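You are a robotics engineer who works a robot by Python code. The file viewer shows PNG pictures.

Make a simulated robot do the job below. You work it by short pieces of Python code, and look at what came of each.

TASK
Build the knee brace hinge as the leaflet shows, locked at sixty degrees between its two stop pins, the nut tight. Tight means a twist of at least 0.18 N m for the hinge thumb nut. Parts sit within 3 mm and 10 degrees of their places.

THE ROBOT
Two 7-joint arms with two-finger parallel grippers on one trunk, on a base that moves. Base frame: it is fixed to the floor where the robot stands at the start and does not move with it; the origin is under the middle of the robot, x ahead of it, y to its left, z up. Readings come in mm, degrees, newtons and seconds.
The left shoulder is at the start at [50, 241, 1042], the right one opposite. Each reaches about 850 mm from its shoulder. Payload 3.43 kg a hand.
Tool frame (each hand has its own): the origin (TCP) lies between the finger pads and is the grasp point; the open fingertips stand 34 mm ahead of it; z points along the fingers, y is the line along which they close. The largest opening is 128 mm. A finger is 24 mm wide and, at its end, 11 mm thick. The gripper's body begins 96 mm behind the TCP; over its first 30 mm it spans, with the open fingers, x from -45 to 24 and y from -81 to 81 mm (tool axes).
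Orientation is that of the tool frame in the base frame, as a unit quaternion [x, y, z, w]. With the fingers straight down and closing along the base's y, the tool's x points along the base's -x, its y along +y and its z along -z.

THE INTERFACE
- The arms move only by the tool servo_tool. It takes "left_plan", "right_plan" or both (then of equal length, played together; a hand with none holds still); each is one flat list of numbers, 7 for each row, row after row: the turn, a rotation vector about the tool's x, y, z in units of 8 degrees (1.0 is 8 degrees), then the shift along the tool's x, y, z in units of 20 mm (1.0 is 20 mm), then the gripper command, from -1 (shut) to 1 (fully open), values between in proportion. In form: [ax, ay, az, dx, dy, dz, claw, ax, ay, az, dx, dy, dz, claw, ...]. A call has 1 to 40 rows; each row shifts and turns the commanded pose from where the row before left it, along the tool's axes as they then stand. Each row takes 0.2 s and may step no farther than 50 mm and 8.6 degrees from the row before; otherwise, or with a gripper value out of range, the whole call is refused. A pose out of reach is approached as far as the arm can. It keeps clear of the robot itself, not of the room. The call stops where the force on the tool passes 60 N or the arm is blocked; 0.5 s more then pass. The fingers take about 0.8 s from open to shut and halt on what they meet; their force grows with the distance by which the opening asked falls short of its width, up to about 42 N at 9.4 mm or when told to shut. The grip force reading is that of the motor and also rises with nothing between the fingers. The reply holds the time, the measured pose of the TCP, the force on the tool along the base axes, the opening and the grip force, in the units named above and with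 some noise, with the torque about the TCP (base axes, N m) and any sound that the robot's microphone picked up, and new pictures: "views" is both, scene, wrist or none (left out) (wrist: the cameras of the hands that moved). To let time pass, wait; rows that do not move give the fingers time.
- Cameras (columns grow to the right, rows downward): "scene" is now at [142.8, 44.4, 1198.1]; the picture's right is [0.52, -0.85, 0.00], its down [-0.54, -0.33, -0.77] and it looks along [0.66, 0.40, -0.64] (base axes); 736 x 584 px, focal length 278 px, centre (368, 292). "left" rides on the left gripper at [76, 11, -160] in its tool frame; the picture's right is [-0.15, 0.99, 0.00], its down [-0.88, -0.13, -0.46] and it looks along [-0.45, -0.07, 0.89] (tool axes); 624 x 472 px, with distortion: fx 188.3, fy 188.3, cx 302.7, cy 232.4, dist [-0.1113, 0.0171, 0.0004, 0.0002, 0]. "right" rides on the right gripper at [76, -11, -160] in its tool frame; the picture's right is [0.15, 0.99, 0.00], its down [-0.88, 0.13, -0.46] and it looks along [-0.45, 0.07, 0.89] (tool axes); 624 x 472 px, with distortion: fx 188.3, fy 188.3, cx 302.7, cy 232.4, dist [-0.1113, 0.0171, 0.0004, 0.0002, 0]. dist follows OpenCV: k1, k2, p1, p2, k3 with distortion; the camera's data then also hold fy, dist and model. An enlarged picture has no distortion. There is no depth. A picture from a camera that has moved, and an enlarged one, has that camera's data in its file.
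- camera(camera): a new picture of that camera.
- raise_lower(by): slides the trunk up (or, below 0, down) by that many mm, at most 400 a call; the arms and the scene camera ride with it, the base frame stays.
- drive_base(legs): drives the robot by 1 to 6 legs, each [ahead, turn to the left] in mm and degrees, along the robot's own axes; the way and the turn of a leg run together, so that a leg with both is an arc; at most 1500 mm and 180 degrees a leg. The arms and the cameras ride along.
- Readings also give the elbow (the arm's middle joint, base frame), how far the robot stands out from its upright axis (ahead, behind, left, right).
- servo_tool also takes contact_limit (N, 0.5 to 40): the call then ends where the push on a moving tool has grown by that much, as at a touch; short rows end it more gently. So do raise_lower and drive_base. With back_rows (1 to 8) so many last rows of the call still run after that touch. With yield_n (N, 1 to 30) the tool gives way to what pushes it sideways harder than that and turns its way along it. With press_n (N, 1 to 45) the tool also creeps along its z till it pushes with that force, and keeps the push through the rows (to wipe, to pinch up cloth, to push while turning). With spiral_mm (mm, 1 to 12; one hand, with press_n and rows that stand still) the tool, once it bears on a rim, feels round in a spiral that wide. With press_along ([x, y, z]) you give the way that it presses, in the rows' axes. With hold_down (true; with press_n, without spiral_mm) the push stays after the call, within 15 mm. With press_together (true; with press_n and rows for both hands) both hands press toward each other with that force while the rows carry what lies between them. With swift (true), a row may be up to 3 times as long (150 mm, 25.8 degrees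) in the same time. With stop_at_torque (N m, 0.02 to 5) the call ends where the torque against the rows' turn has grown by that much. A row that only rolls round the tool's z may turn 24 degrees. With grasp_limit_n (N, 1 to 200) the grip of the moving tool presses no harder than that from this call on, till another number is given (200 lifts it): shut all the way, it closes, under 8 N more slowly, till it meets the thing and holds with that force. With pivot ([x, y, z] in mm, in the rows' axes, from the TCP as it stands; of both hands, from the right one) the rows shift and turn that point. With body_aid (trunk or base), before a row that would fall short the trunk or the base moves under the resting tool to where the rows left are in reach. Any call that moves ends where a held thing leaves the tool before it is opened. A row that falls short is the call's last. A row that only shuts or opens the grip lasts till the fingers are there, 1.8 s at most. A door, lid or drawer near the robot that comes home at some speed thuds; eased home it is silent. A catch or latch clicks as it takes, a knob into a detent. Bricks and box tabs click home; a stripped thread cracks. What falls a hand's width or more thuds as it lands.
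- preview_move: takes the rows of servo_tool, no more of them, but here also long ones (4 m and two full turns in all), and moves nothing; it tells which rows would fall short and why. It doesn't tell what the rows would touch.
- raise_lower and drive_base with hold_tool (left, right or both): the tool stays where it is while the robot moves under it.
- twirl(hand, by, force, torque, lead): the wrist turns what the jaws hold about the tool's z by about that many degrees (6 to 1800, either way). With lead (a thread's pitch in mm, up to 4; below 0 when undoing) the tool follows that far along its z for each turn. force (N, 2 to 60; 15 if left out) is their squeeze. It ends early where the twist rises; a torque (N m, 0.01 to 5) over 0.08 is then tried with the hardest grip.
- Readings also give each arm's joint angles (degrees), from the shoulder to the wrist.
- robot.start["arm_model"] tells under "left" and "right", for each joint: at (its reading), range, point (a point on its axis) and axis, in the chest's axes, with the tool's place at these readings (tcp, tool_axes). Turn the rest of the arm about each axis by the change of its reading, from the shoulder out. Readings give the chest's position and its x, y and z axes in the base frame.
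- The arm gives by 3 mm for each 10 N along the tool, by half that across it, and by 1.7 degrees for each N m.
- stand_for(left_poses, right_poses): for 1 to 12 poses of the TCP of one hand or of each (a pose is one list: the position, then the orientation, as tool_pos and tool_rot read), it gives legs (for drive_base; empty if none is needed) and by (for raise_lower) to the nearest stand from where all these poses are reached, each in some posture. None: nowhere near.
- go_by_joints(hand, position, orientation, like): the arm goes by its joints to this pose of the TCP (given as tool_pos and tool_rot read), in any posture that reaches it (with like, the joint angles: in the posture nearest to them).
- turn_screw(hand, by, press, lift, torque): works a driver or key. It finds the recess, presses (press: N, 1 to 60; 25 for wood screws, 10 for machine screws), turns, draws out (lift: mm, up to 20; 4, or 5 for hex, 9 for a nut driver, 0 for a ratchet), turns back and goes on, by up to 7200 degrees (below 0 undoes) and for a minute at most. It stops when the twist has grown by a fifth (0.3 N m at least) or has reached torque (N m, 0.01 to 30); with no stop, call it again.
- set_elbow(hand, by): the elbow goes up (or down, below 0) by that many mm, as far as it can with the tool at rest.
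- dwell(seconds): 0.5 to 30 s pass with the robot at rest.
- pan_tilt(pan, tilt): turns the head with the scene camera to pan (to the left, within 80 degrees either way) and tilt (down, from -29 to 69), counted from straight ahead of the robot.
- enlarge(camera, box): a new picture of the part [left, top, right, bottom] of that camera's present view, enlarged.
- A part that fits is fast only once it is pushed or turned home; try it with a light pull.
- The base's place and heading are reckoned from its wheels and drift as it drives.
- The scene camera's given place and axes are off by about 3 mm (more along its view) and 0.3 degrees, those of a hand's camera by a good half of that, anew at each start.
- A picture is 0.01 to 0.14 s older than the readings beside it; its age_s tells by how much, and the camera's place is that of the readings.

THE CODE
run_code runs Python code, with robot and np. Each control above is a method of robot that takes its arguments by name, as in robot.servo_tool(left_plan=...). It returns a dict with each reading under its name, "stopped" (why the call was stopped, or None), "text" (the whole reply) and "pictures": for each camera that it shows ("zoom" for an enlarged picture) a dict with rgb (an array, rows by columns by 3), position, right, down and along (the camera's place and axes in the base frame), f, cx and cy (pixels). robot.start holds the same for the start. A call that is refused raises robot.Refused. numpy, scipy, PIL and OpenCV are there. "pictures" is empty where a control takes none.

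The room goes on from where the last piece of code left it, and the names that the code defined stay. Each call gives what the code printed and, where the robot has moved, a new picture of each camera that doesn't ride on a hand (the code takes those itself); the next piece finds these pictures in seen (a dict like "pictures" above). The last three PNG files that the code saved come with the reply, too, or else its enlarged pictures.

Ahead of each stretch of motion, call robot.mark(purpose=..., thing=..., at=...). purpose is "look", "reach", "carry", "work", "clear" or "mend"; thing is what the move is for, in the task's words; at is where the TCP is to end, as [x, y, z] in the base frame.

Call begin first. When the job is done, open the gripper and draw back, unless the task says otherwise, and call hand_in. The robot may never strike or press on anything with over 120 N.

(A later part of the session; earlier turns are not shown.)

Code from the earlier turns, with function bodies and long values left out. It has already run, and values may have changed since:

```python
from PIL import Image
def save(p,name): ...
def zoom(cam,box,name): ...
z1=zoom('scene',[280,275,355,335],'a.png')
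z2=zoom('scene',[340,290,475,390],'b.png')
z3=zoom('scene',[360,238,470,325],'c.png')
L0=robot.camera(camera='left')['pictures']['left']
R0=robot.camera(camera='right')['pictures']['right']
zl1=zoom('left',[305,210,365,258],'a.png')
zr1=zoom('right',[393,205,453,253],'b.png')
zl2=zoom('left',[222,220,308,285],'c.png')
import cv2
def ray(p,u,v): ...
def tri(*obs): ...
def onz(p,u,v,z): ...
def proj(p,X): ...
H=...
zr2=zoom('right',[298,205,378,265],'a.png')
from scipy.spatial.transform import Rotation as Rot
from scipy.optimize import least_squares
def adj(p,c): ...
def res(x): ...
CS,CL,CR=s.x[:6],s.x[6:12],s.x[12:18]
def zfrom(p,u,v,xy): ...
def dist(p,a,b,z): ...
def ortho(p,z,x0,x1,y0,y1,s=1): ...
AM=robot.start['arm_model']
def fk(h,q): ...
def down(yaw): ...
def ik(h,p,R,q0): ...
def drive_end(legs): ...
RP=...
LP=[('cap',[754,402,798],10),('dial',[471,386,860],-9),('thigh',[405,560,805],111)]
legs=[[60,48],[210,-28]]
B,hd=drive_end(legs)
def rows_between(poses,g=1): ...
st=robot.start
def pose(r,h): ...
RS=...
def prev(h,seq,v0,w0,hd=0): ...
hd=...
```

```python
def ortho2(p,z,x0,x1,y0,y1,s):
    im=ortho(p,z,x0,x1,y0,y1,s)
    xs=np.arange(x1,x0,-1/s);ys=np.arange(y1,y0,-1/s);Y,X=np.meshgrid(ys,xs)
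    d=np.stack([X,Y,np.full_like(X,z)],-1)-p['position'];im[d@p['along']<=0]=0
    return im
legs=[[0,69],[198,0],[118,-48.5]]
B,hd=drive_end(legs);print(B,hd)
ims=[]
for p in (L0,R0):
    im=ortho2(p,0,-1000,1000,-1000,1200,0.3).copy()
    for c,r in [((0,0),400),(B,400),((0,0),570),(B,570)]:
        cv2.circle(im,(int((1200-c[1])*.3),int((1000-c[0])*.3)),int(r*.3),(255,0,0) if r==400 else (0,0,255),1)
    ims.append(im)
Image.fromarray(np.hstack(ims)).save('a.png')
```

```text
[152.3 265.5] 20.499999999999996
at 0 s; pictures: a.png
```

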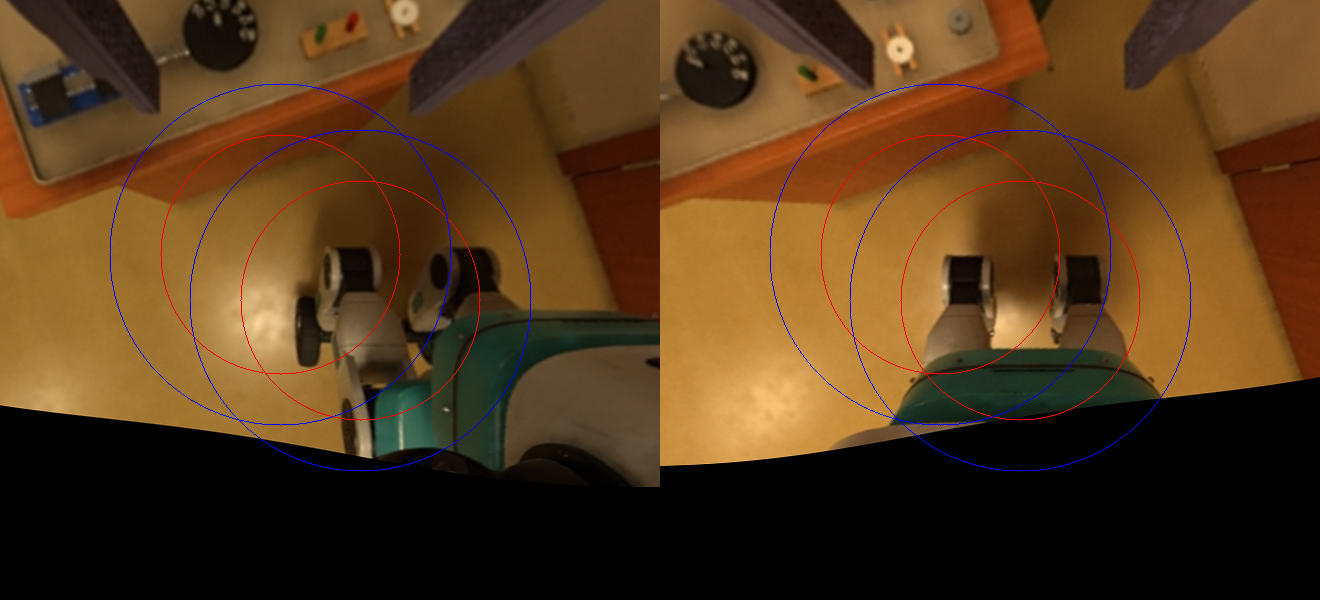

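```python
at=np.r_[B,0]+Rot.from_euler('z',hd,degrees=True).apply(st['right_tool_pos'])
robot.mark(purpose='reach',thing='knee brace hinge parts',at=[float(x) for x in at])
r=robot.drive_base(legs=legs);print(r['text']);st=r
```

```text
clock: 7.1
left_tool_pos: [323.4, 671.1, 1071.3]
left_tool_rot: [-0.172, 0.985, 0.0, -0.001]
left_force: [0.0, 0.9, 0.7]
left_ft_torque: [0.0, 0.01, 0.03]
left_width: 127.9
left_grip_force: 0.1
left_joint angles: [1.7, 124.2, 33.1, 112.4, -43.9, 103.1, -142.0]
left_elbow: [46.4, 748.8, 1226.1]
right_tool_pos: [496.0, 415.9, 1077.2]
right_tool_rot: [-0.172, 0.985, 0.0, 0.0]
right_force: [0.5, -0.4, 0.6]
right_ft_torque: [0.01, 0.02, -0.05]
right_width: 128.0
right_grip_force: 0.1
right_joint angles: [126.7, 6.3, -85.5, 78.8, -54.9, 103.8, -101.5]
right_elbow: [519.9, 128.0, 1228.1]
trunk travel left (down, up): [-214.0, 187.0]
robot x, y, heading: [153.6, 263.3, 19.9]
stands out: [416.0, 280.0, 566.0, 314.0]
chest position: [155.0, 265.9, 1042.3]
chest axes: [[0.9407, 0.3393, 0.0], [-0.3393, 0.9407, 0.0001], [0.0, -0.0001, 1.0]]
head pan, tilt: [31.4, 39.6]
at 7 s; pictures: scene
```

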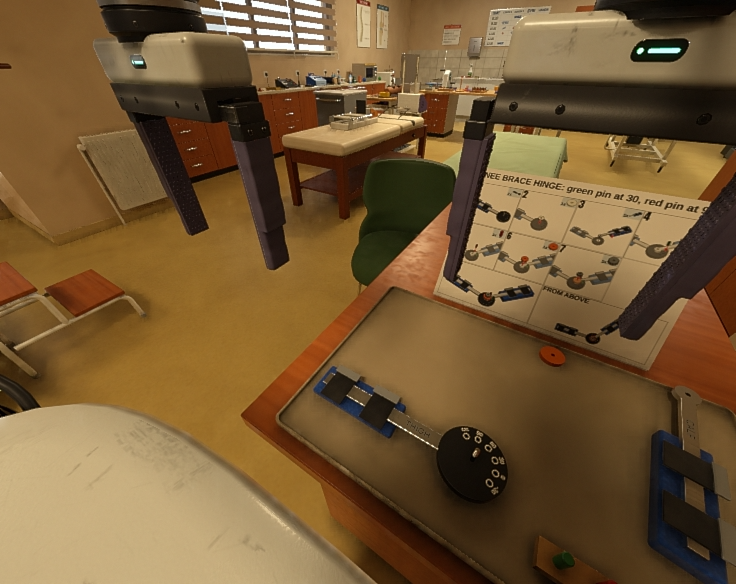

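```python
def look(cam,X,half=52,name=None):
    rr=robot.camera(camera=cam);p=rr['pictures'][cam];u,v=proj(p,X);h,w=p['rgb'].shape[:2]
    hv=half*h/w;u=np.clip(u,half,w-half);v=np.clip(v,hv,h-hv)
    z=robot.enlarge(camera=cam,box=[int(u-half),int(v-hv),int(u+half),int(v+hv)])['pictures']['zoom']
    z['cam']=cam
    if name: save(z,name)
    return z
V={}
V['s1_dial']=look('scene',[471,386,790],61)
V['s1_cap']=look('scene',[754,402,772],61)
V['s1_eye']=look('scene',[780,222,794],61)
robot.mark(purpose='look',thing='knee brace hinge parts',at=st['right_tool_pos'])
r=robot.pan_tilt(pan=-12,tilt=62);st=r
rr=robot.camera(camera='right');print(rr['text']);save(rr['pictures']['right'],'a.png')
V['r1_dial']=look('right',[471,386,790],52,'b.png')
V['s2_dial']=look('scene',[471,386,790],61,'c.png')
```

```text
taken
at 9 s; pictures: scene, a.png, b.png, c.png
```

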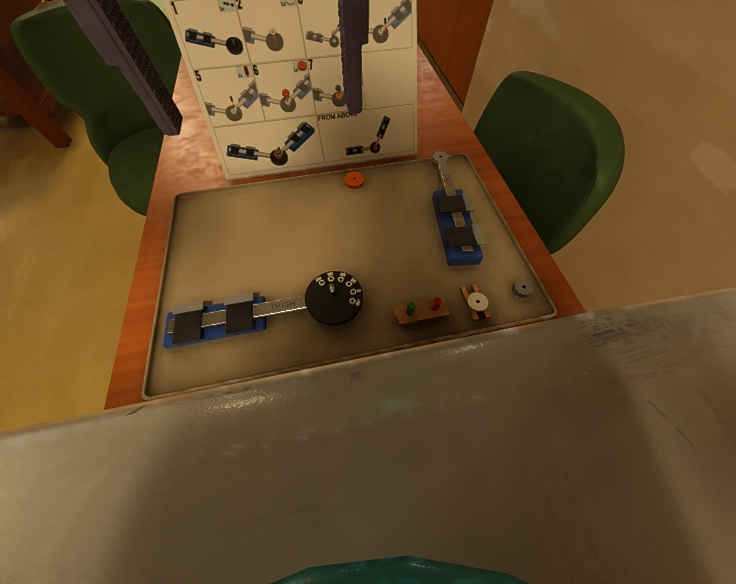

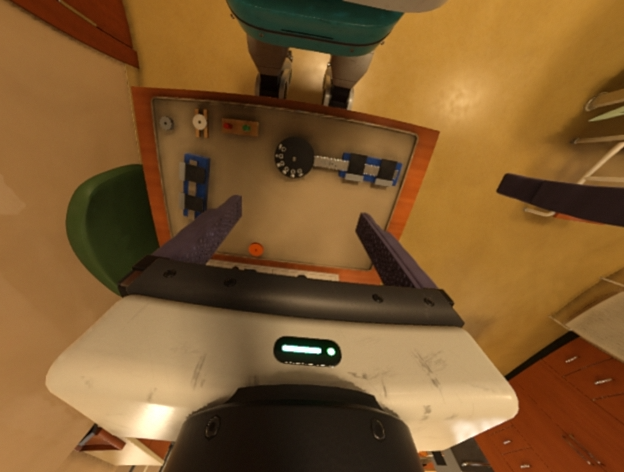

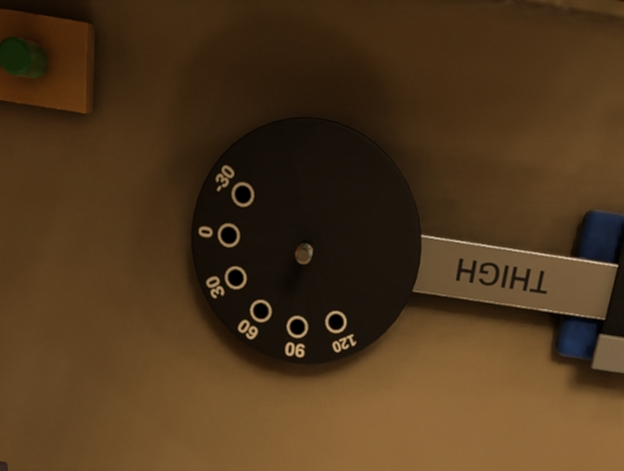

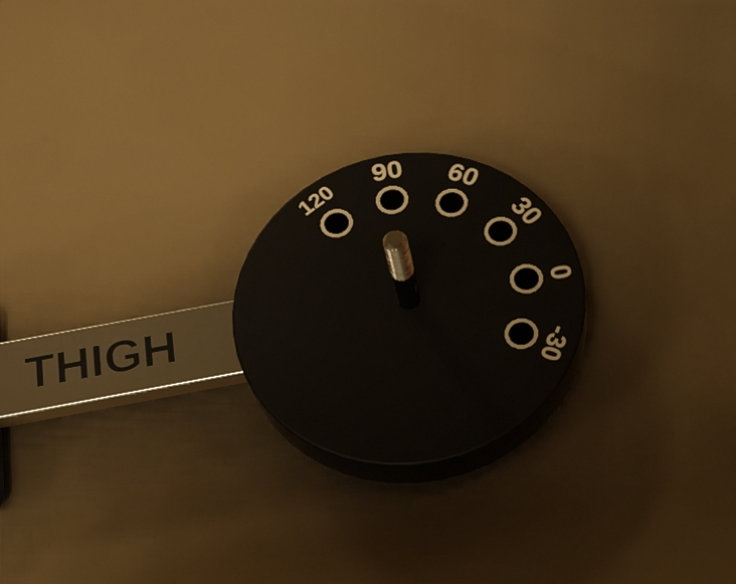

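```python
def sheet(keys,name):
    ims=[V[k]['rgb'] if isinstance(k,str) else k for k in keys];h=max(i.shape[0] for i in ims)
    Image.fromarray(np.hstack([np.pad(i,((0,h-i.shape[0]),(0,0),(0,0))) for i in ims])).save(name)
for c,cam,hf in (('s2','scene',61),('r1','right',52),('l1','left',52)):
    V[c+'_wn']=look(cam,[505,150,776],hf)
    V[c+'_pins']=look(cam,[470,245,790],hf)
    V[c+'_cap']=look(cam,[754,402,772],hf)
    V[c+'_eye']=look(cam,[780,222,794],hf)
    V[c+'_calf']=look(cam,[650,195,794],hf)
    V[c+'_thigh']=look(cam,[410,550,785],hf)
V['l1_dial']=look('left',[471,386,790],52)
sheet(['s2_wn','r1_wn'],'a.png');sheet(['s2_cap','r1_cap'],'b.png');sheet(['s2_eye','l1_dial'],'c.png')
```

```text
at 9 s; pictures: a.png, b.png, c.png
```

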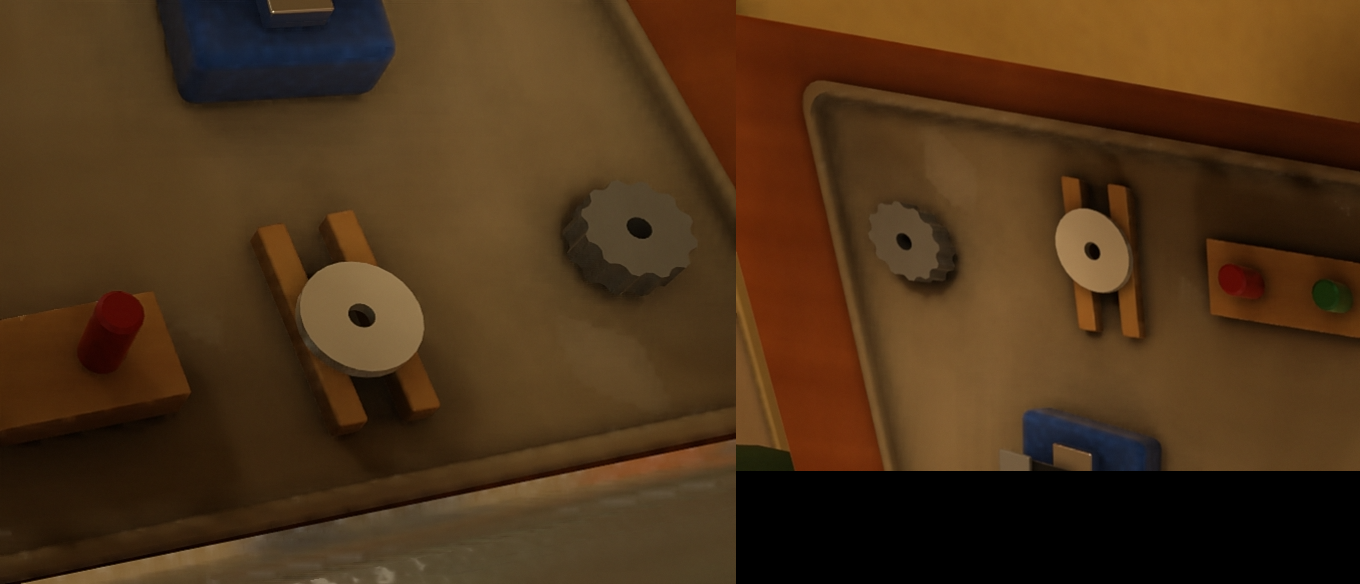

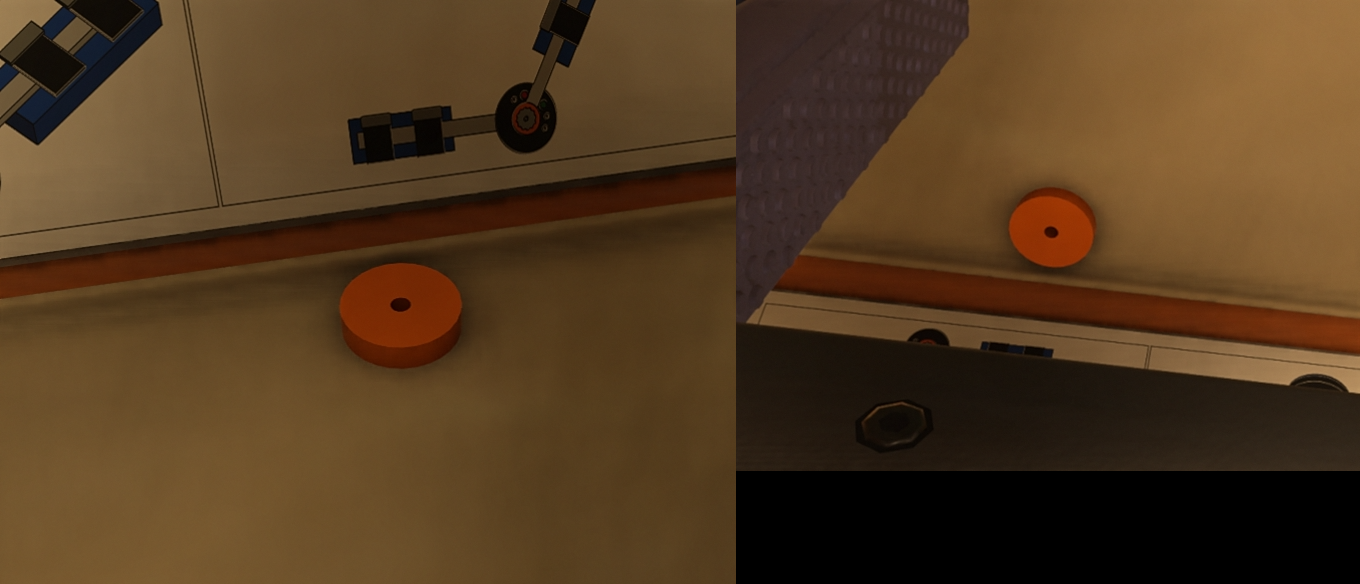

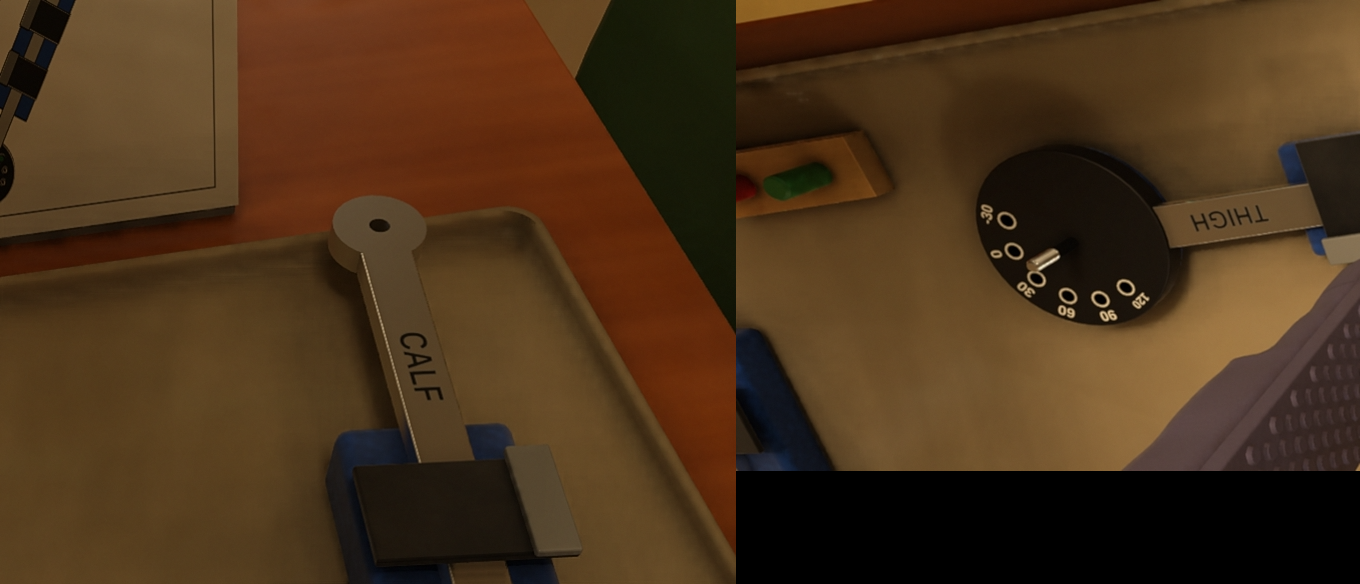

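```python
from scipy.ndimage import map_coordinates, gaussian_filter, gaussian_filter1d
for k in ['r1_dial','r1_wn','r1_cap','s2_dial','s2_wn']: print(k,V[k]['position'].tolist(),V[k]['along'].tolist())
def projN(p,X):
    d=np.asarray(X,float)-p['position'];w=d@p['along']
    return np.stack([p['cx']+p['f']*(d@p['right'])/w,p['cy']+p['f']*(d@p['down'])/w],-1)
def gray(p,ch=None):
    g=p['rgb'].astype(float)
    return gaussian_filter(g.mean(2) if ch is None else g@np.array(ch,float),0.7)
def circ(p,uv,z,r,mode,span=1.5,arc=(0,360),ch=None,fixr=False,it=3):
    # mode +1: brighter outside, -1: darker outside, 0: bright ridge, 2: any edge
    g=gray(p,ch);c=onz(p,*uv,z)[:2]
    th=np.radians(np.concatenate([np.arange(a,b,4) for a,b in np.array(arc).reshape(-1,2)]));e=np.c_[np.cos(th),np.sin(th)]
    for i in range(it):
        sp=span if i==0 else min(span,0.9);rs=r+np.linspace(-sp,sp,61)
        P=c+e[:,None]*rs[None,:,None];q=projN(p,np.dstack([P,np.full(P.shape[:2],z)]))
        I=map_coordinates(g,[q[...,1],q[...,0]],order=1,mode='nearest')
        I=gaussian_filter1d(I,3,axis=1,mode='nearest')
        S=I if mode==0 else (np.abs(np.gradient(I,axis=1)) if mode==2 else mode*np.gradient(I,axis=1))
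        E=c+e*rs[S.argmax(1)][:,None]
        s=least_squares(lambda x:np.linalg.norm(E-x[:2],axis=1)-(r if fixr else x[2]),np.r_[c,r],loss='cauchy',f_scale=0.15)
        c=s.x[:2];r=r if fixr else s.x[2]
    return projN(p,np.r_[c,z]),r,float(np.median(np.abs(s.fun))),np.r_[c,z]
for k,p,c in [('s0_dial',z1,'scene'),('s0_wn',z2,'scene'),('s0_calf',z3,'scene'),('l0_dial',zl1,'left'),('l0_wn',zl2,'left'),('r0_dial',zr1,'right'),('r0_wn',zr2,'right')]: V[k]=p;p['cam']=c
OBS=[]
def add(name,key,uv,z,r,mode,**kw):
    q,rr,e,c=circ(V[key],uv,z,r,mode,**kw);OBS.append((name,key,q));print(name,key,q,round(rr,2),round(e,2))
for n,v in H.items():
    if n=='top': continue
    for key,uv in zip(['s0_dial','l0_dial','r0_dial'],v): add(n,key,uv,784.3,3.9,0)
HN=['-30','0','30','60','90','120']
for key,uvs in {'r1_dial':[(243,194),(229,235),(236,278),(261,311),(297,327),(336,321)],'s2_dial':[(521,333),(526,278),(500,231),(451,202),(392,200),(336,223)],'l1_dial':[(271,220),(278,251),(301,279),(332,296),(365,299),(390,287)]}.items():
    for n,uv in zip(HN,uvs): add(n,key,uv,784.3,3.9,0)
for key,w,n in [('s0_wn',(404,291),(634,305)),('l0_wn',(254,233),(104,328)),('r0_wn',(358,179),(137,244)),('s2_wn',(362,315),(639,228)),('r1_wn',(356,251),(168,241))]:
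    add('washer',key,w,774.6,3.4,1);add('nut',key,n,777,3.3,1)
for key,uv in [('s0_calf',(98,88)),('s2_cap',(400,304)),('r1_cap',(315,232))]: add('cap',key,uv,772,3.4,1)
for key,uv in [('s0_calf',(530,86)),('s2_eye',(379,225))]: add('eye',key,uv,795,3.4,1)
sheet(['s2_pins','r1_pins'],'a.png');sheet(['s2_calf','r1_calf'],'b.png');sheet(['l1_wn','l1_cap'],'c.png')
```

```text
r1_dial [426.6, 378.1, 1237.8] [0.4025, 0.2172, -0.8892]
r1_wn [426.6, 378.1, 1237.8] [0.4025, 0.2172, -0.8892]
r1_cap [426.6, 378.1, 1237.8] [0.4025, 0.2172, -0.8892]
s2_dial [284.4, 298.3, 1168.4] [0.4652, 0.0637, -0.8829]
s2_wn [284.4, 298.3, 1168.4] [0.4652, 0.0637, -0.8829]
-30 s0_dial [450.8 344.1] 3.78 0.03
-30 l0_dial [188.7 250.3] 3.8 0.03
-30 r0_dial [220.1 227.1] 3.82 0.03
0 s0_dial [489.7 300.9] 3.78 0.03
0 l0_dial [199.3 299.2] 3.81 0.03
0 r0_dial [202.1 274.8] 3.82 0.03
30 s0_dial [493.  254.3] 3.78 0.03
30 l0_dial [235.9 334.6] 3.81 0.0
30 r0_dial [212.7 316.2] 3.82 0.03
60 s0_dial [461.7 216.6] 3.79 0.03
60 l0_dial [288.9 348.3] 3.8 0.0
60 r0_dial [248.1 341. ] 3.83 0.03
90 s0_dial [404.9 196.7] 3.78 0.03
90 l0_dial [344.7 337. ] 3.8 0.03
90 r0_dial [299.  343.5] 3.82 0.03
-30 r1_dial [242.4 194.1] 3.81 0.03
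0 r1_dial [228.4 234.9] 3.82 0.03
30 r1_dial [235.3 277.3] 3.82 0.03
60 r1_dial [260.4 310.5] 3.81 0.03
90 r1_dial [296.9 326.5] 3.81 0.03
120 r1_dial [335.5 321.6] 3.82 0.03
-30 s2_dial [520.8 333.1] 3.77 0.0
0 s2_dial [525.9 278.2] 3.77 0.0
30 s2_dial [500.1 230.7] 3.77 0.03
60 s2_dial [451.1 202.1] 3.77 0.03
90 s2_dial [391.6 199.3] 3.78 0.0
120 s2_dial [336.1 222.7] 3.77 0.0
-30 l1_dial [270.4 220.1] 3.8 0.06
0 l1_dial [277.6 250.9] 3.79 0.06
30 l1_dial [300.1 278.2] 3.82 0.06
60 l1_dial [331.5 295.6] 3.77 0.04
90 l1_dial [364.  298.8] 3.82 0.06
120 l1_dial [389.4 287.1] 3.81 0.03
washer s0_wn [404.  291.2] 3.42 0.03
nut s0_wn [634.1 304.4] 3.23 0.03
washer l0_wn [253.4 232.6] 3.43 0.05
nut l0_wn [103.3 328.5] 3.19 0.06
washer r0_wn [358.1 178.9] 3.44 0.03
nut r0_wn [136.4 244.3] 3.23 0.03
washer s2_wn [361.4 314.9] 3.47 0.03
nut s2_wn [638.9 227.6] 3.27 0.03
washer r1_wn [355.8 250.7] 3.42 0.03
nut r1_wn [167.6 241.2] 3.22 0.06
cap s0_calf [97.9 87.7] 3.44 0.06
cap s2_cap [400.2 304.2] 3.44 0.06
cap r1_cap [314.8 231.9] 3.42 0.03
eye s0_calf [530.3  86.1] 3.42 0.06
eye s2_eye [379.1 225. ] 3.45 0.03
at 9 s; pictures: a.png, b.png, c.png
```

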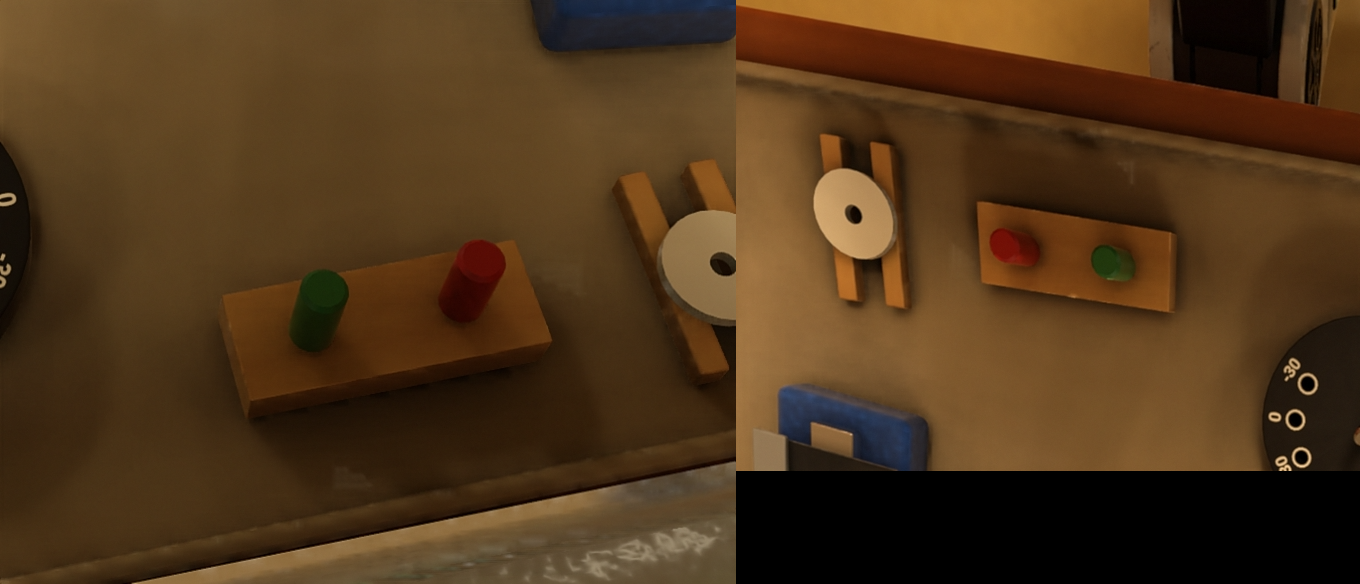

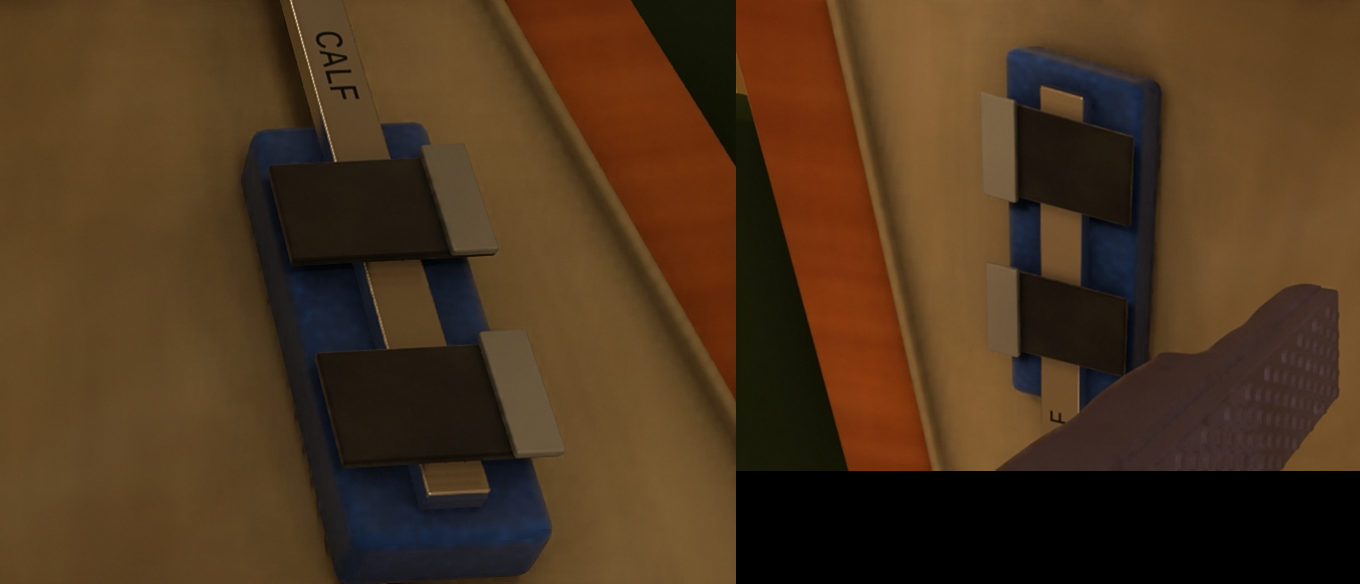

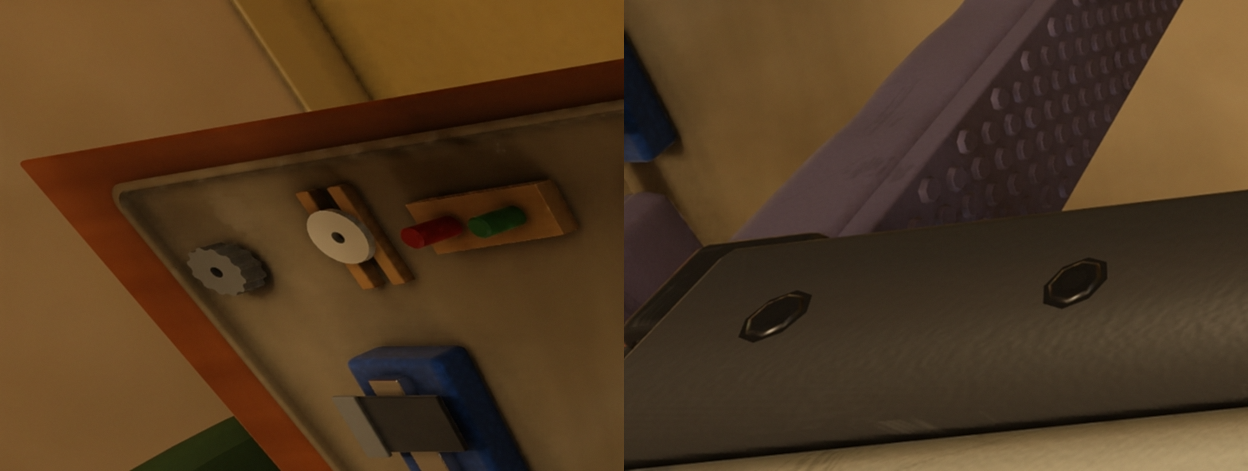

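```python
add('washer','l1_wn',(338,238),774.6,3.4,1);add('nut','l1_wn',(216,272),777,3.2,1)
for n,key,uv in [('top','s0_dial',(344,173)),('top','r1_dial',(303,255)),('top','s2_dial',(394,241)),('top','l0_dial',(318,310)),('top','r0_dial',(377,305)),
  ('green','s0_wn',(107,189)),('green','l0_wn',(491,156)),('green','s2_pins',(324,288)),('green','r1_pins',(368,261)),('red','s0_wn',(214,206)),('red','l0_wn',(400,199)),('red','s2_pins',(481,260)),('red','r1_pins',(266,244)),
  ('be1','s0_wn',(430,98)),('be1','l0_wn',(359,410)),('be1','r0_wn',(389,405)),('be1','s2_calf',(428,494)),('be1','r1_calf',(346,98)),('be2','s0_wn',(471,105)),('be2','l0_wn',(323,419)),('be2','r0_wn',(344,408)),('be2','s2_calf',(488,491)),('be2','r1_calf',(306,87))]:
    OBS.append((n,key,np.array(uv,float),1.0))
CAL={'scene':CS,'left':CL,'right':CR};GRP={}
def bundle(show=True):
    global CAL,GRP,P,ODO
    names=sorted({o[0] for o in OBS if sum(q[0]==o[0] for q in OBS)>1});groups=sorted({o[1].split('_')[0] for o in OBS});keys=sorted({o[1] for o in OBS})
    X0=np.array([tri(*[(adj(V[o[1]],CAL[V[o[1]]['cam']]),*o[2]) for o in OBS if o[0]==n])[0] for n in names])
    ng=len(groups)
    def un(x): return dict(zip(['scene','left','right'],x[:18].reshape(3,6))),x[18:21],dict(zip(groups,x[21:21+6*ng].reshape(-1,6))),dict(zip(names,x[21+6*ng:].reshape(-1,3)))
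    def res(x):
        C,od,G,X=un(x);cams={k:adj(V[k],C[V[k]['cam']]+G[k.split('_')[0]]) for k in keys};r=[]
        Rz=Rot.from_euler('z',od[2],degrees=True).as_matrix()
        for o in OBS:
            if o[0] not in X: continue
            Q=X[o[0]]
            if o[1][1:3]=='0_': Q=Rz@Q+[od[0],od[1],0]
            r+=list((projN(cams[o[1]],Q)-o[2])/(o[3] if len(o)>3 else 0.25))
        r+=list(C['scene']/[3,3,5,.3,.3,.3])+list(C['left']/[2,2,3,.2,.2,.2])+list(C['right']/[2,2,3,.2,.2,.2])+list(od/[10,10,1])
        for g in groups: r+=list(G[g]/[.3,.3,.3,.04,.04,.04])
        zs=np.array([X[n][2] for n in HN]);r+=list((zs-zs.mean())/0.05)
        return np.array(r)
    s=least_squares(res,np.r_[CAL['scene'],CAL['left'],CAL['right'],np.zeros(3+6*ng),X0.ravel()],loss='soft_l1',f_scale=2)
    CAL,ODO,GRP,P=un(s.x)
    if show:
        print('cost',s.cost,len(s.fun)-len(s.x),'odo',ODO)
        for d in (CAL,GRP,P):
            for k,v in d.items(): print(k,np.round(v,2).tolist())
bundle()
def C(key): return adj(V[key],CAL[V[key]['cam']]+GRP.get(key.split('_')[0],0))
def dialfit(PP,names=HN):
    a=np.radians([float(n) for n in names]);Q=np.array([PP[n][:2] for n in names])
    s=least_squares(lambda x:(x[:2]+x[2]*np.c_[np.cos(a+x[3]),np.sin(a+x[3])]-Q).ravel(),[471,386,31,-1.2])
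    return np.round(s.x[:3],2).tolist(),round(np.degrees(s.x[3]),2),round(np.abs(s.fun).max(),2)
print(dialfit(P))
```

```text
washer l1_wn [337.6 237.2] 3.31 0.09
nut l1_wn [216.1 271.8] 3.13 0.1
cost 23.510749604903943 107 odo [0.3 2.6 0.1]
scene [-1.83, -0.53, -3.61, 0.01, -0.32, -0.35]
left [-1.26, 1.13, 1.98, -0.03, 0.25, 0.01]
right [-0.14, 0.77, 3.57, 0.03, -0.03, 0.13]
l0 [-0.09, 0.02, -0.0, 0.0, 0.0, 0.0]
l1 [0.06, 0.01, 0.02, -0.0, 0.0, -0.0]
r0 [0.11, 0.0, 0.02, -0.0, 0.01, 0.02]
r1 [-0.11, 0.01, 0.01, 0.0, -0.01, -0.02]
s0 [0.02, -0.14, -0.12, 0.01, -0.01, -0.02]
s2 [-0.03, 0.14, 0.11, -0.01, 0.0, 0.01]
-30 [468.61, 352.36, 782.58]
0 [484.65, 353.76, 782.57]
120 [494.01, 406.88, 782.58]
30 [497.83, 363.0, 782.58]
60 [504.65, 377.61, 782.58]
90 [503.26, 393.67, 782.59]
be1 [581.04, 183.72, 793.58]
be2 [584.38, 167.49, 793.7]
cap [754.08, 397.74, 771.54]
eye [817.85, 225.67, 794.46]
green [464.73, 262.04, 801.01]
nut [535.81, 81.88, 777.07]
red [478.06, 224.31, 800.87]
top [473.72, 382.85, 815.01]
washer [500.19, 155.8, 774.22]
([474.0, 383.02, 31.13], np.float64(-70.0), np.float64(0.02))
at 9 s; pictures: none, as the robot has not moved
```

```python
def edge_z(key,xy,r,z0,z1,ch=None):
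    p=C(key);g=gray(p,ch);a0=np.arctan2(*(p['position'][:2]-xy[:2])[::-1]);zs=np.arange(z0,z1,0.1);I=0
    for a in a0+np.radians(np.linspace(-30,30,21)):
        q=projN(p,np.c_[np.full_like(zs,xy[0]+r*np.cos(a)),np.full_like(zs,xy[1]+r*np.sin(a)),zs]);I=I+map_coordinates(g,[q[:,1],q[:,0]],order=1)
    d=np.abs(np.gradient(gaussian_filter1d(I,2)));return round(zs[d.argmax()],1)
for key in ['s2_wn','r1_wn','l1_wn']:
    p=C(key);q,rr,e,c=circ(p,projN(p,P['washer']),P['washer'][2],16,-1);print('washer',rr,c,edge_z(key,c,rr,767,773))
for key in ['s2_cap','r1_cap']:
    p=C(key);q,rr,e,c=circ(p,projN(p,P['cap']),P['cap'][2],21,-1,ch=[1,-1,0]);print('cap',rr,c,edge_z(key,c,rr,755,768,ch=[1,-1,0]))
print('pin bottom',edge_z('s2_pins',P['green'],6,765,790,ch=[1,-1,0]),edge_z('l1_wn',P['green'],6,765,790,ch=[1,-1,0]))
print('blk',tri((C('s2_pins'),223,295),(C('r1_pins'),435,311)),tri((C('s2_pins'),551,342),(C('r1_pins'),242,202)))
V['r1_fA']=robot.enlarge(camera='right',box=[180,175,284,253])['pictures']['zoom'];V['r1_fB']=robot.enlarge(camera='right',box=[325,195,429,273])['pictures']['zoom']
V['r1_fA']['cam']=V['r1_fB']['cam']='right'
sheet(['r1_fA','r1_fB'],'a.png')
V['s2_fA']=zoom('scene',[290,40,412,137],'b.png');V['s2_fB']=zoom('scene',[90,50,212,147],'c.png')
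```

```text
washer 16.06929138796608 [500.2 155.8 774.2] 770.1
washer 16.113819371454973 [500.2 155.8 774.2] 770.3
washer 16.087234768697453 [500.2 155.8 774.2] 769.8
cap 21.091713421126713 [754.1 397.8 771.5] 762.6
cap 21.10480804661845 [754.1 397.6 771.5] 762.9
pin bottom 776.2 776.7
blk (array([471.3, 286.2, 775.5]), array([0.9, 0.9])) (array([471.4, 200.4, 773.5]), array([0.1, 0.1]))
at 9 s; pictures: a.png, b.png, c.png
```

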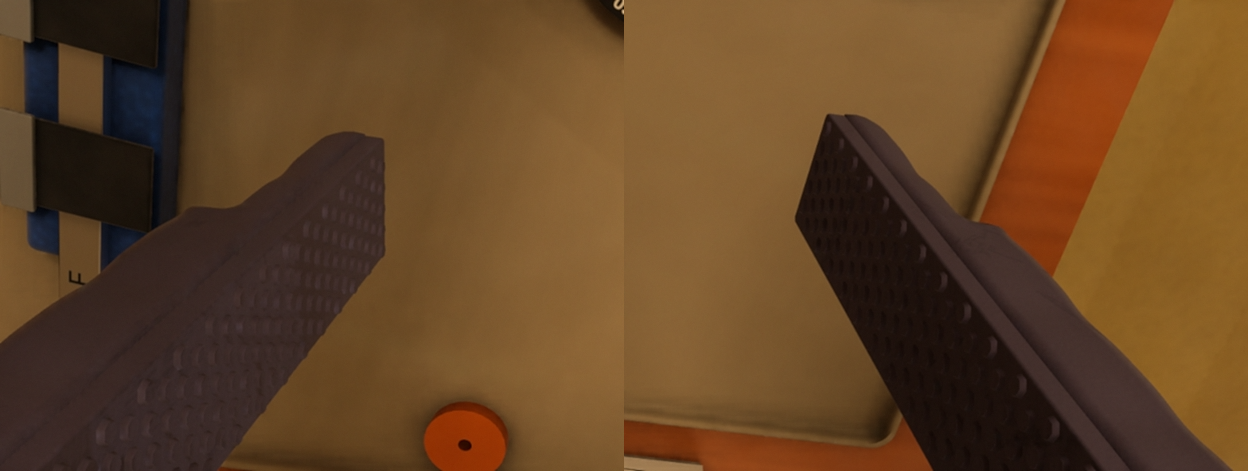

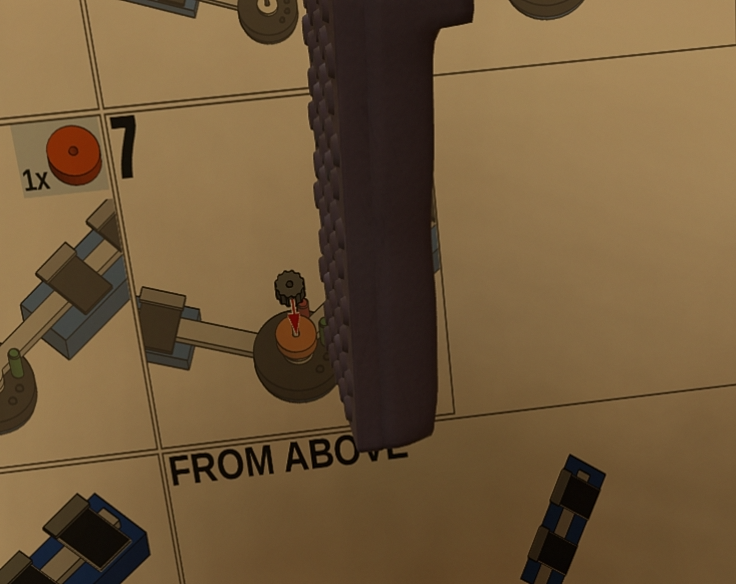

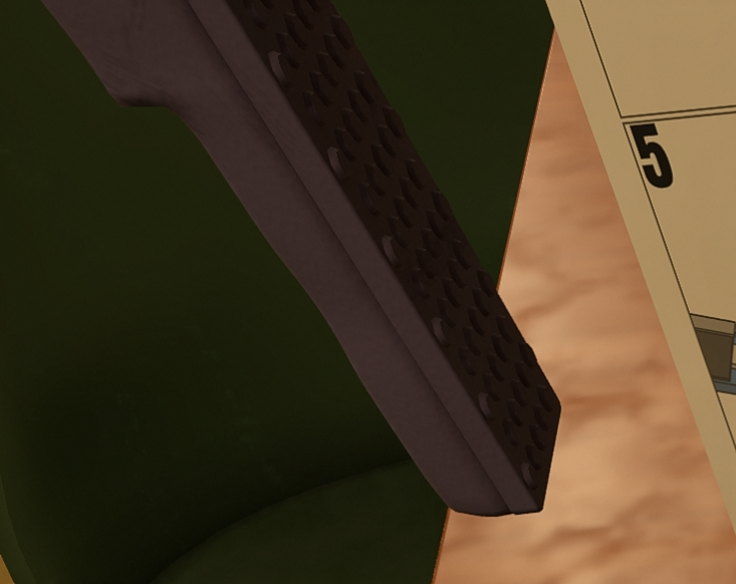

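```python
V['s2_fA']['cam']=V['s2_fB']['cam']='scene'
tp,tR=pose(st,'right');print(tp,tR.as_quat().tolist(),st['right_joint angles'])
T=lambda X:tR.inv().apply(X-tp)
print('cam given',T(V['r1_dial']['position']),'adj',T(C('r1_dial')['position']))
for a,b in [((205,114),(542,511)),((171,218),(561,407))]:
    X,e=tri((C('r1_fB'),*a),(C('s2_fB'),*b));print(T(X),e)
X,e=tri((C('r1_fA'),384,139),(C('s2_fA'),358,450));print(T(X),e)
def intool(p,uv,zt):
    o,d=ray(p,*uv);o=T(o);d=tR.inv().apply(d);return o+d*(zt-o[2])/d[2]
for zt in (32,34,36):
    print(zt,[intool(C(k),uv,zt) for k,uv in [('r1_fA',(384,139)),('r1_fA',(385,254)),('r1_fB',(205,114)),('r1_fB',(171,218))]])
# nut bottom / block bottom / tray
print(zfrom(C('s0_wn'),258,313,[471.4,200.4]),zfrom(C('s0_wn'),260,291,[471.4,200.4]))
im=V['s2_wn']['rgb'][160:320,540:720];Image.fromarray(np.clip(im*2.0,0,255).astype('u1')).resize((900,800),Image.BICUBIC).save('a.png')
im=V['s0_dial']['rgb'][150:310,290:430];Image.fromarray(np.clip(im*1.3,0,255).astype('u1')).resize((700,800),Image.BICUBIC).save('b.png')
print('thread from',zfrom(C('s0_dial'),352,229,[474,383]),zfrom(C('s0_dial'),359,281,[474,383]))
```

```text
[ 496.1  415.8 1077.3] [-0.1720164283533991, 0.9850940809773145, 0.0, 0.0] [126.7, 6.3, -85.5, 78.9, -54.9, 103.8, -101.5]
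cam given [  78.2  -11.9 -160.5] adj [  75.8  -11.8 -157.7]
[11.3 62.7 35.5] [0.4 0.4]
[-11.9  62.6  35.7] [0.1 0.1]
[ 11.5 -67.7  35.7] [0.2 0.2]
32 [array([ 12.8, -66.4,  32. ]), array([-10.2, -66.3,  32. ]), array([12.5, 61.8, 32. ]), array([-10.2,  61.3,  32. ])]
34 [array([ 12.1, -67. ,  34. ]), array([-11.1, -66.9,  34. ]), array([11.8, 62.5, 34. ]), array([-11.1,  62.1,  34. ])]
36 [array([ 11.5, -67.6,  36. ]), array([-12. , -67.5,  36. ]), array([11.1, 63.3, 36. ]), array([-12. ,  62.9,  36. ])]
[470.  203.4 764.9] [470.  203.3 777.2]
thread from [471.8 385.1 800.7] [471.6 385.3 785. ]
at 9 s; pictures: a.png, b.png
```

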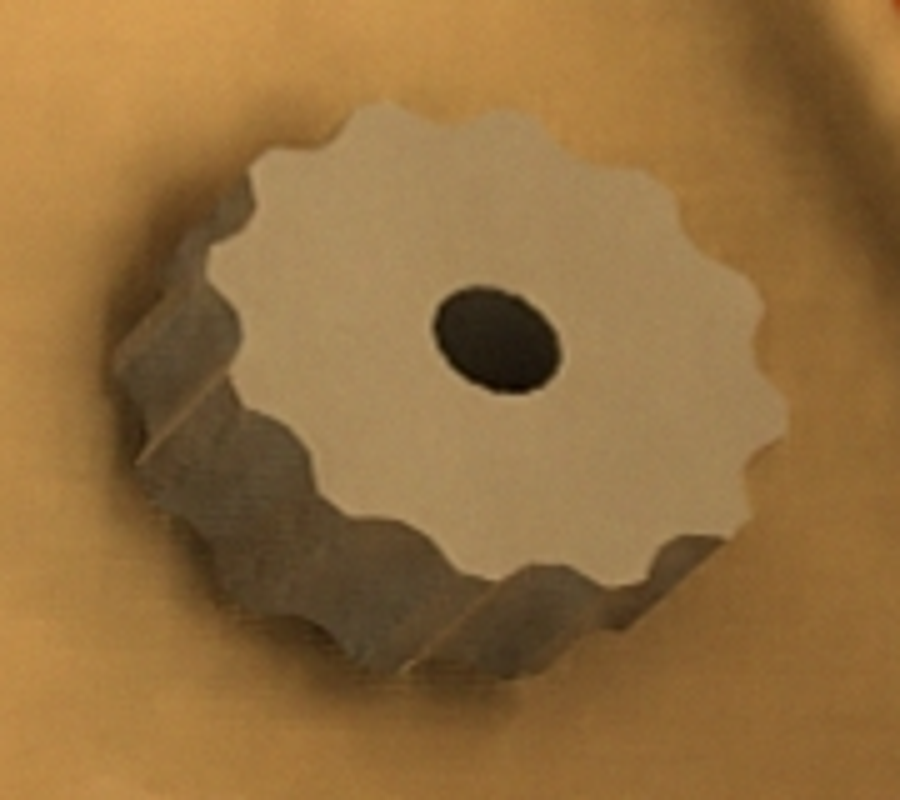

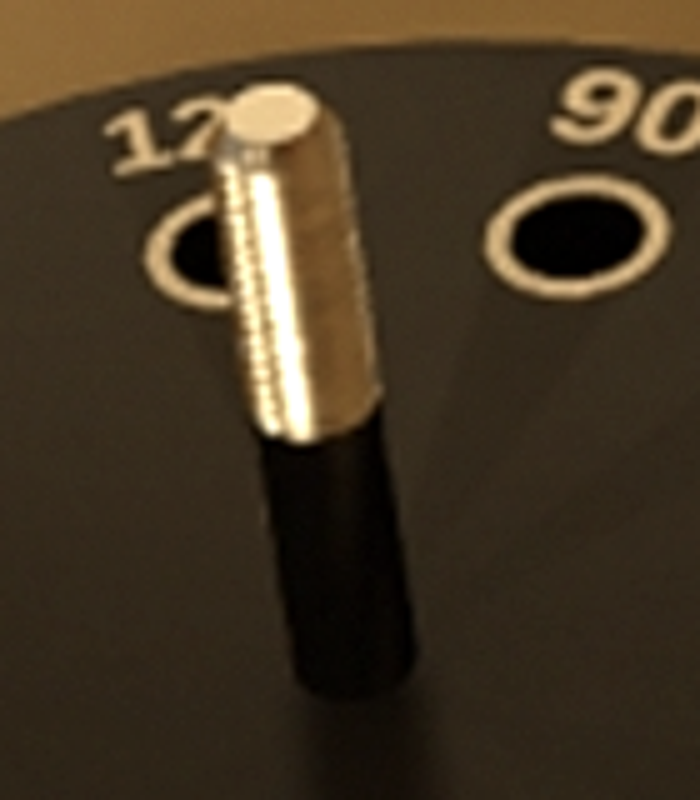

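```python
from scipy.interpolate import PchipInterpolator
CT=[]
def camR(p):
    U,_,Vt=np.linalg.svd(np.array([p['right'],p['down'],p['along']]).T);return Rot.from_matrix(U@Vt)
def logct(r,p):
    tp,tR=pose(r,'right');CT.append((tR.inv().apply(p['position']-tp),tR.inv()*camR(p)))
logct(robot.start,V['r0_dial']);logct(st,V['r1_dial'])
def toolof(p):
    t=np.mean([c[0] for c in CT],0);R=camR(p)*Rot.concatenate([c[1] for c in CT]).mean().inv()
    return p['position']-R.apply(t),R
def yawof(R):
    x=-R.apply([1,0,0]);return np.degrees(np.arctan2(x[1],x[0]))
YAW={'right':19.8,'left':19.8};GW={'right':128.,'left':128.}
def plan(h,wps,width=None,step=36,turn=7.5,start=None,gspan=(0,0.7),blend=25,nmin=2):
    # wps: [x,y,z,yaw] with yaw unwrapped; corners are rounded, speed eased
    p0,R0_=start or pose(st,h);y0=yawof(R0_);y0+=360*round((YAW[h]-y0)/360);tilt=(R0_*down(y0).inv()).as_rotvec()
    W=np.array([list(p0)+[y0]]+[list(w) for w in wps],float)
    d=np.diff(W,axis=0);L=np.maximum(np.hypot(np.linalg.norm(d[:,:3],axis=1)*0.0,0)+np.linalg.norm(d[:,:3],axis=1),np.abs(d[:,3])*step/turn)+1e-6;S=np.r_[0,np.cumsum(L)]
    s=np.linspace(0,S[-1],600);Q=np.stack([np.interp(s,S,W[:,i]) for i in range(4)],1)
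    for j in range(1,len(W)-1):
        b=min(blend,L[j-1]/2,L[j]/2);m=np.abs(s-S[j])<b;t=((s[m]-S[j]+b)/(2*b))[:,None]
        Q[m]=(1-t)**2*(W[j]-d[j-1]*b/L[j-1])+2*t*(1-t)*W[j]+t*t*(W[j]+d[j]*b/L[j])
    n=nmin
    while True:
        v=np.minimum(1,np.minimum(np.arange(1,n+1),np.arange(n,0,-1))/3)
        if S[-1]/v.sum()<=step: break
        n+=1
    u=np.cumsum(v)/v.sum();w1=GW[h] if width is None else width;ps=[(p0,R0_)]
    for k in u:
        q=[np.interp(k*S[-1],s,Q[:,i]) for i in range(4)];w=GW[h]+(w1-GW[h])*np.clip((k-gspan[0])/(gspan[1]-gspan[0]),0,1)
        ps.append((np.array(q[:3]),Rot.from_rotvec(tilt*(1-k))*down(q[3]),w/64-1))
    return dict(h=h,rows=rows_between(ps),yaw=W[-1,3],w=w1,end=W[-1,:3])
def rep(r,h='right'):
    R=Rot.from_quat(r[h+'_tool_rot'])
    print('stop',r['stopped'],'|',r[h+'_tool_pos'],'yaw',round(yawof(R),2),'z',np.round(R.apply([0,0,1]),4).tolist(),'F',r[h+'_force'],'T',r[h+'_ft_torque'],'w',r[h+'_width'],'g',r[h+'_grip_force'],'q',r[h+'_joint angles'],'chest',r['chest position'])
    ex={k:v for k,v in r.items() if k not in robot.start}
    if ex: print(ex)
def run(pl,**kw):
    global st
    h=pl['h'];st=robot.servo_tool(**{h+'_plan':pl['rows']},**kw);YAW[h]=pl['yaw'];GW[h]=pl['w'];rep(st,h);return st
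def check(pl):
    t=robot.preview_move(**{pl['h']+'_plan':pl['rows']})['text'];print(len(pl['rows'])//7,'rows',t);assert 'every row is in reach' in t
def grip(h,w,n=1,**kw):
    global st
    st=robot.servo_tool(**{h+'_plan':[0,0,0,0,0,0,w/64-1]*n},**kw);GW[h]=w;rep(st,h);return st
def mark(p,t,at): robot.mark(purpose=p,thing=t,at=[round(float(x),1) for x in at[:3]])
off=down(20).apply([0,2.4,-1.6]);w=P['washer']+off;print(w)
pl=plan('right',[[w[0]+8,w[1]+25,890,20],[w[0],w[1],838,20]],width=50,blend=40);check(pl)
mark('reach','washer',[w[0],w[1],804]);run(pl)
V['r2_wn']=look('right',P['washer'],52,'a.png');logct(st,V['r2_wn'])
V['r2_nut']=look('right',P['nut']);V['r2_pins']=look('right',(P['green']+P['red'])/2);V['r2_dial']=look('right',P['30'])
sheet(['r2_pins','r2_dial'],'b.png');print(toolof(V['r2_wn'])[0],[c[0] for c in CT])
```

```text
[499.4 158.1 775.8]
12 rows every row is in reach
stop None | [499.2, 156.7, 836.3] yaw 19.81 z [-0.0003, 0.002, -1.0] F [0.8, -0.1, -0.5] T [0.0, 0.02, 0.02] w 49.9 g 0.0 q [107.1, 63.0, -100.7, 141.3, -81.7, 86.6, -102.5] chest [155.1, 266.0, 1042.6]
{"right joints allow a turn about the tool's z of": [270.0, -70.0]}
[499.4 157.3 835.4] [array([  77.6,  -12. , -161.5]), array([  78.2,  -11.9, -160.5]), array([  77.6,  -11.4, -159.5])]
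at 11 s; pictures: scene, a.png, b.png
```

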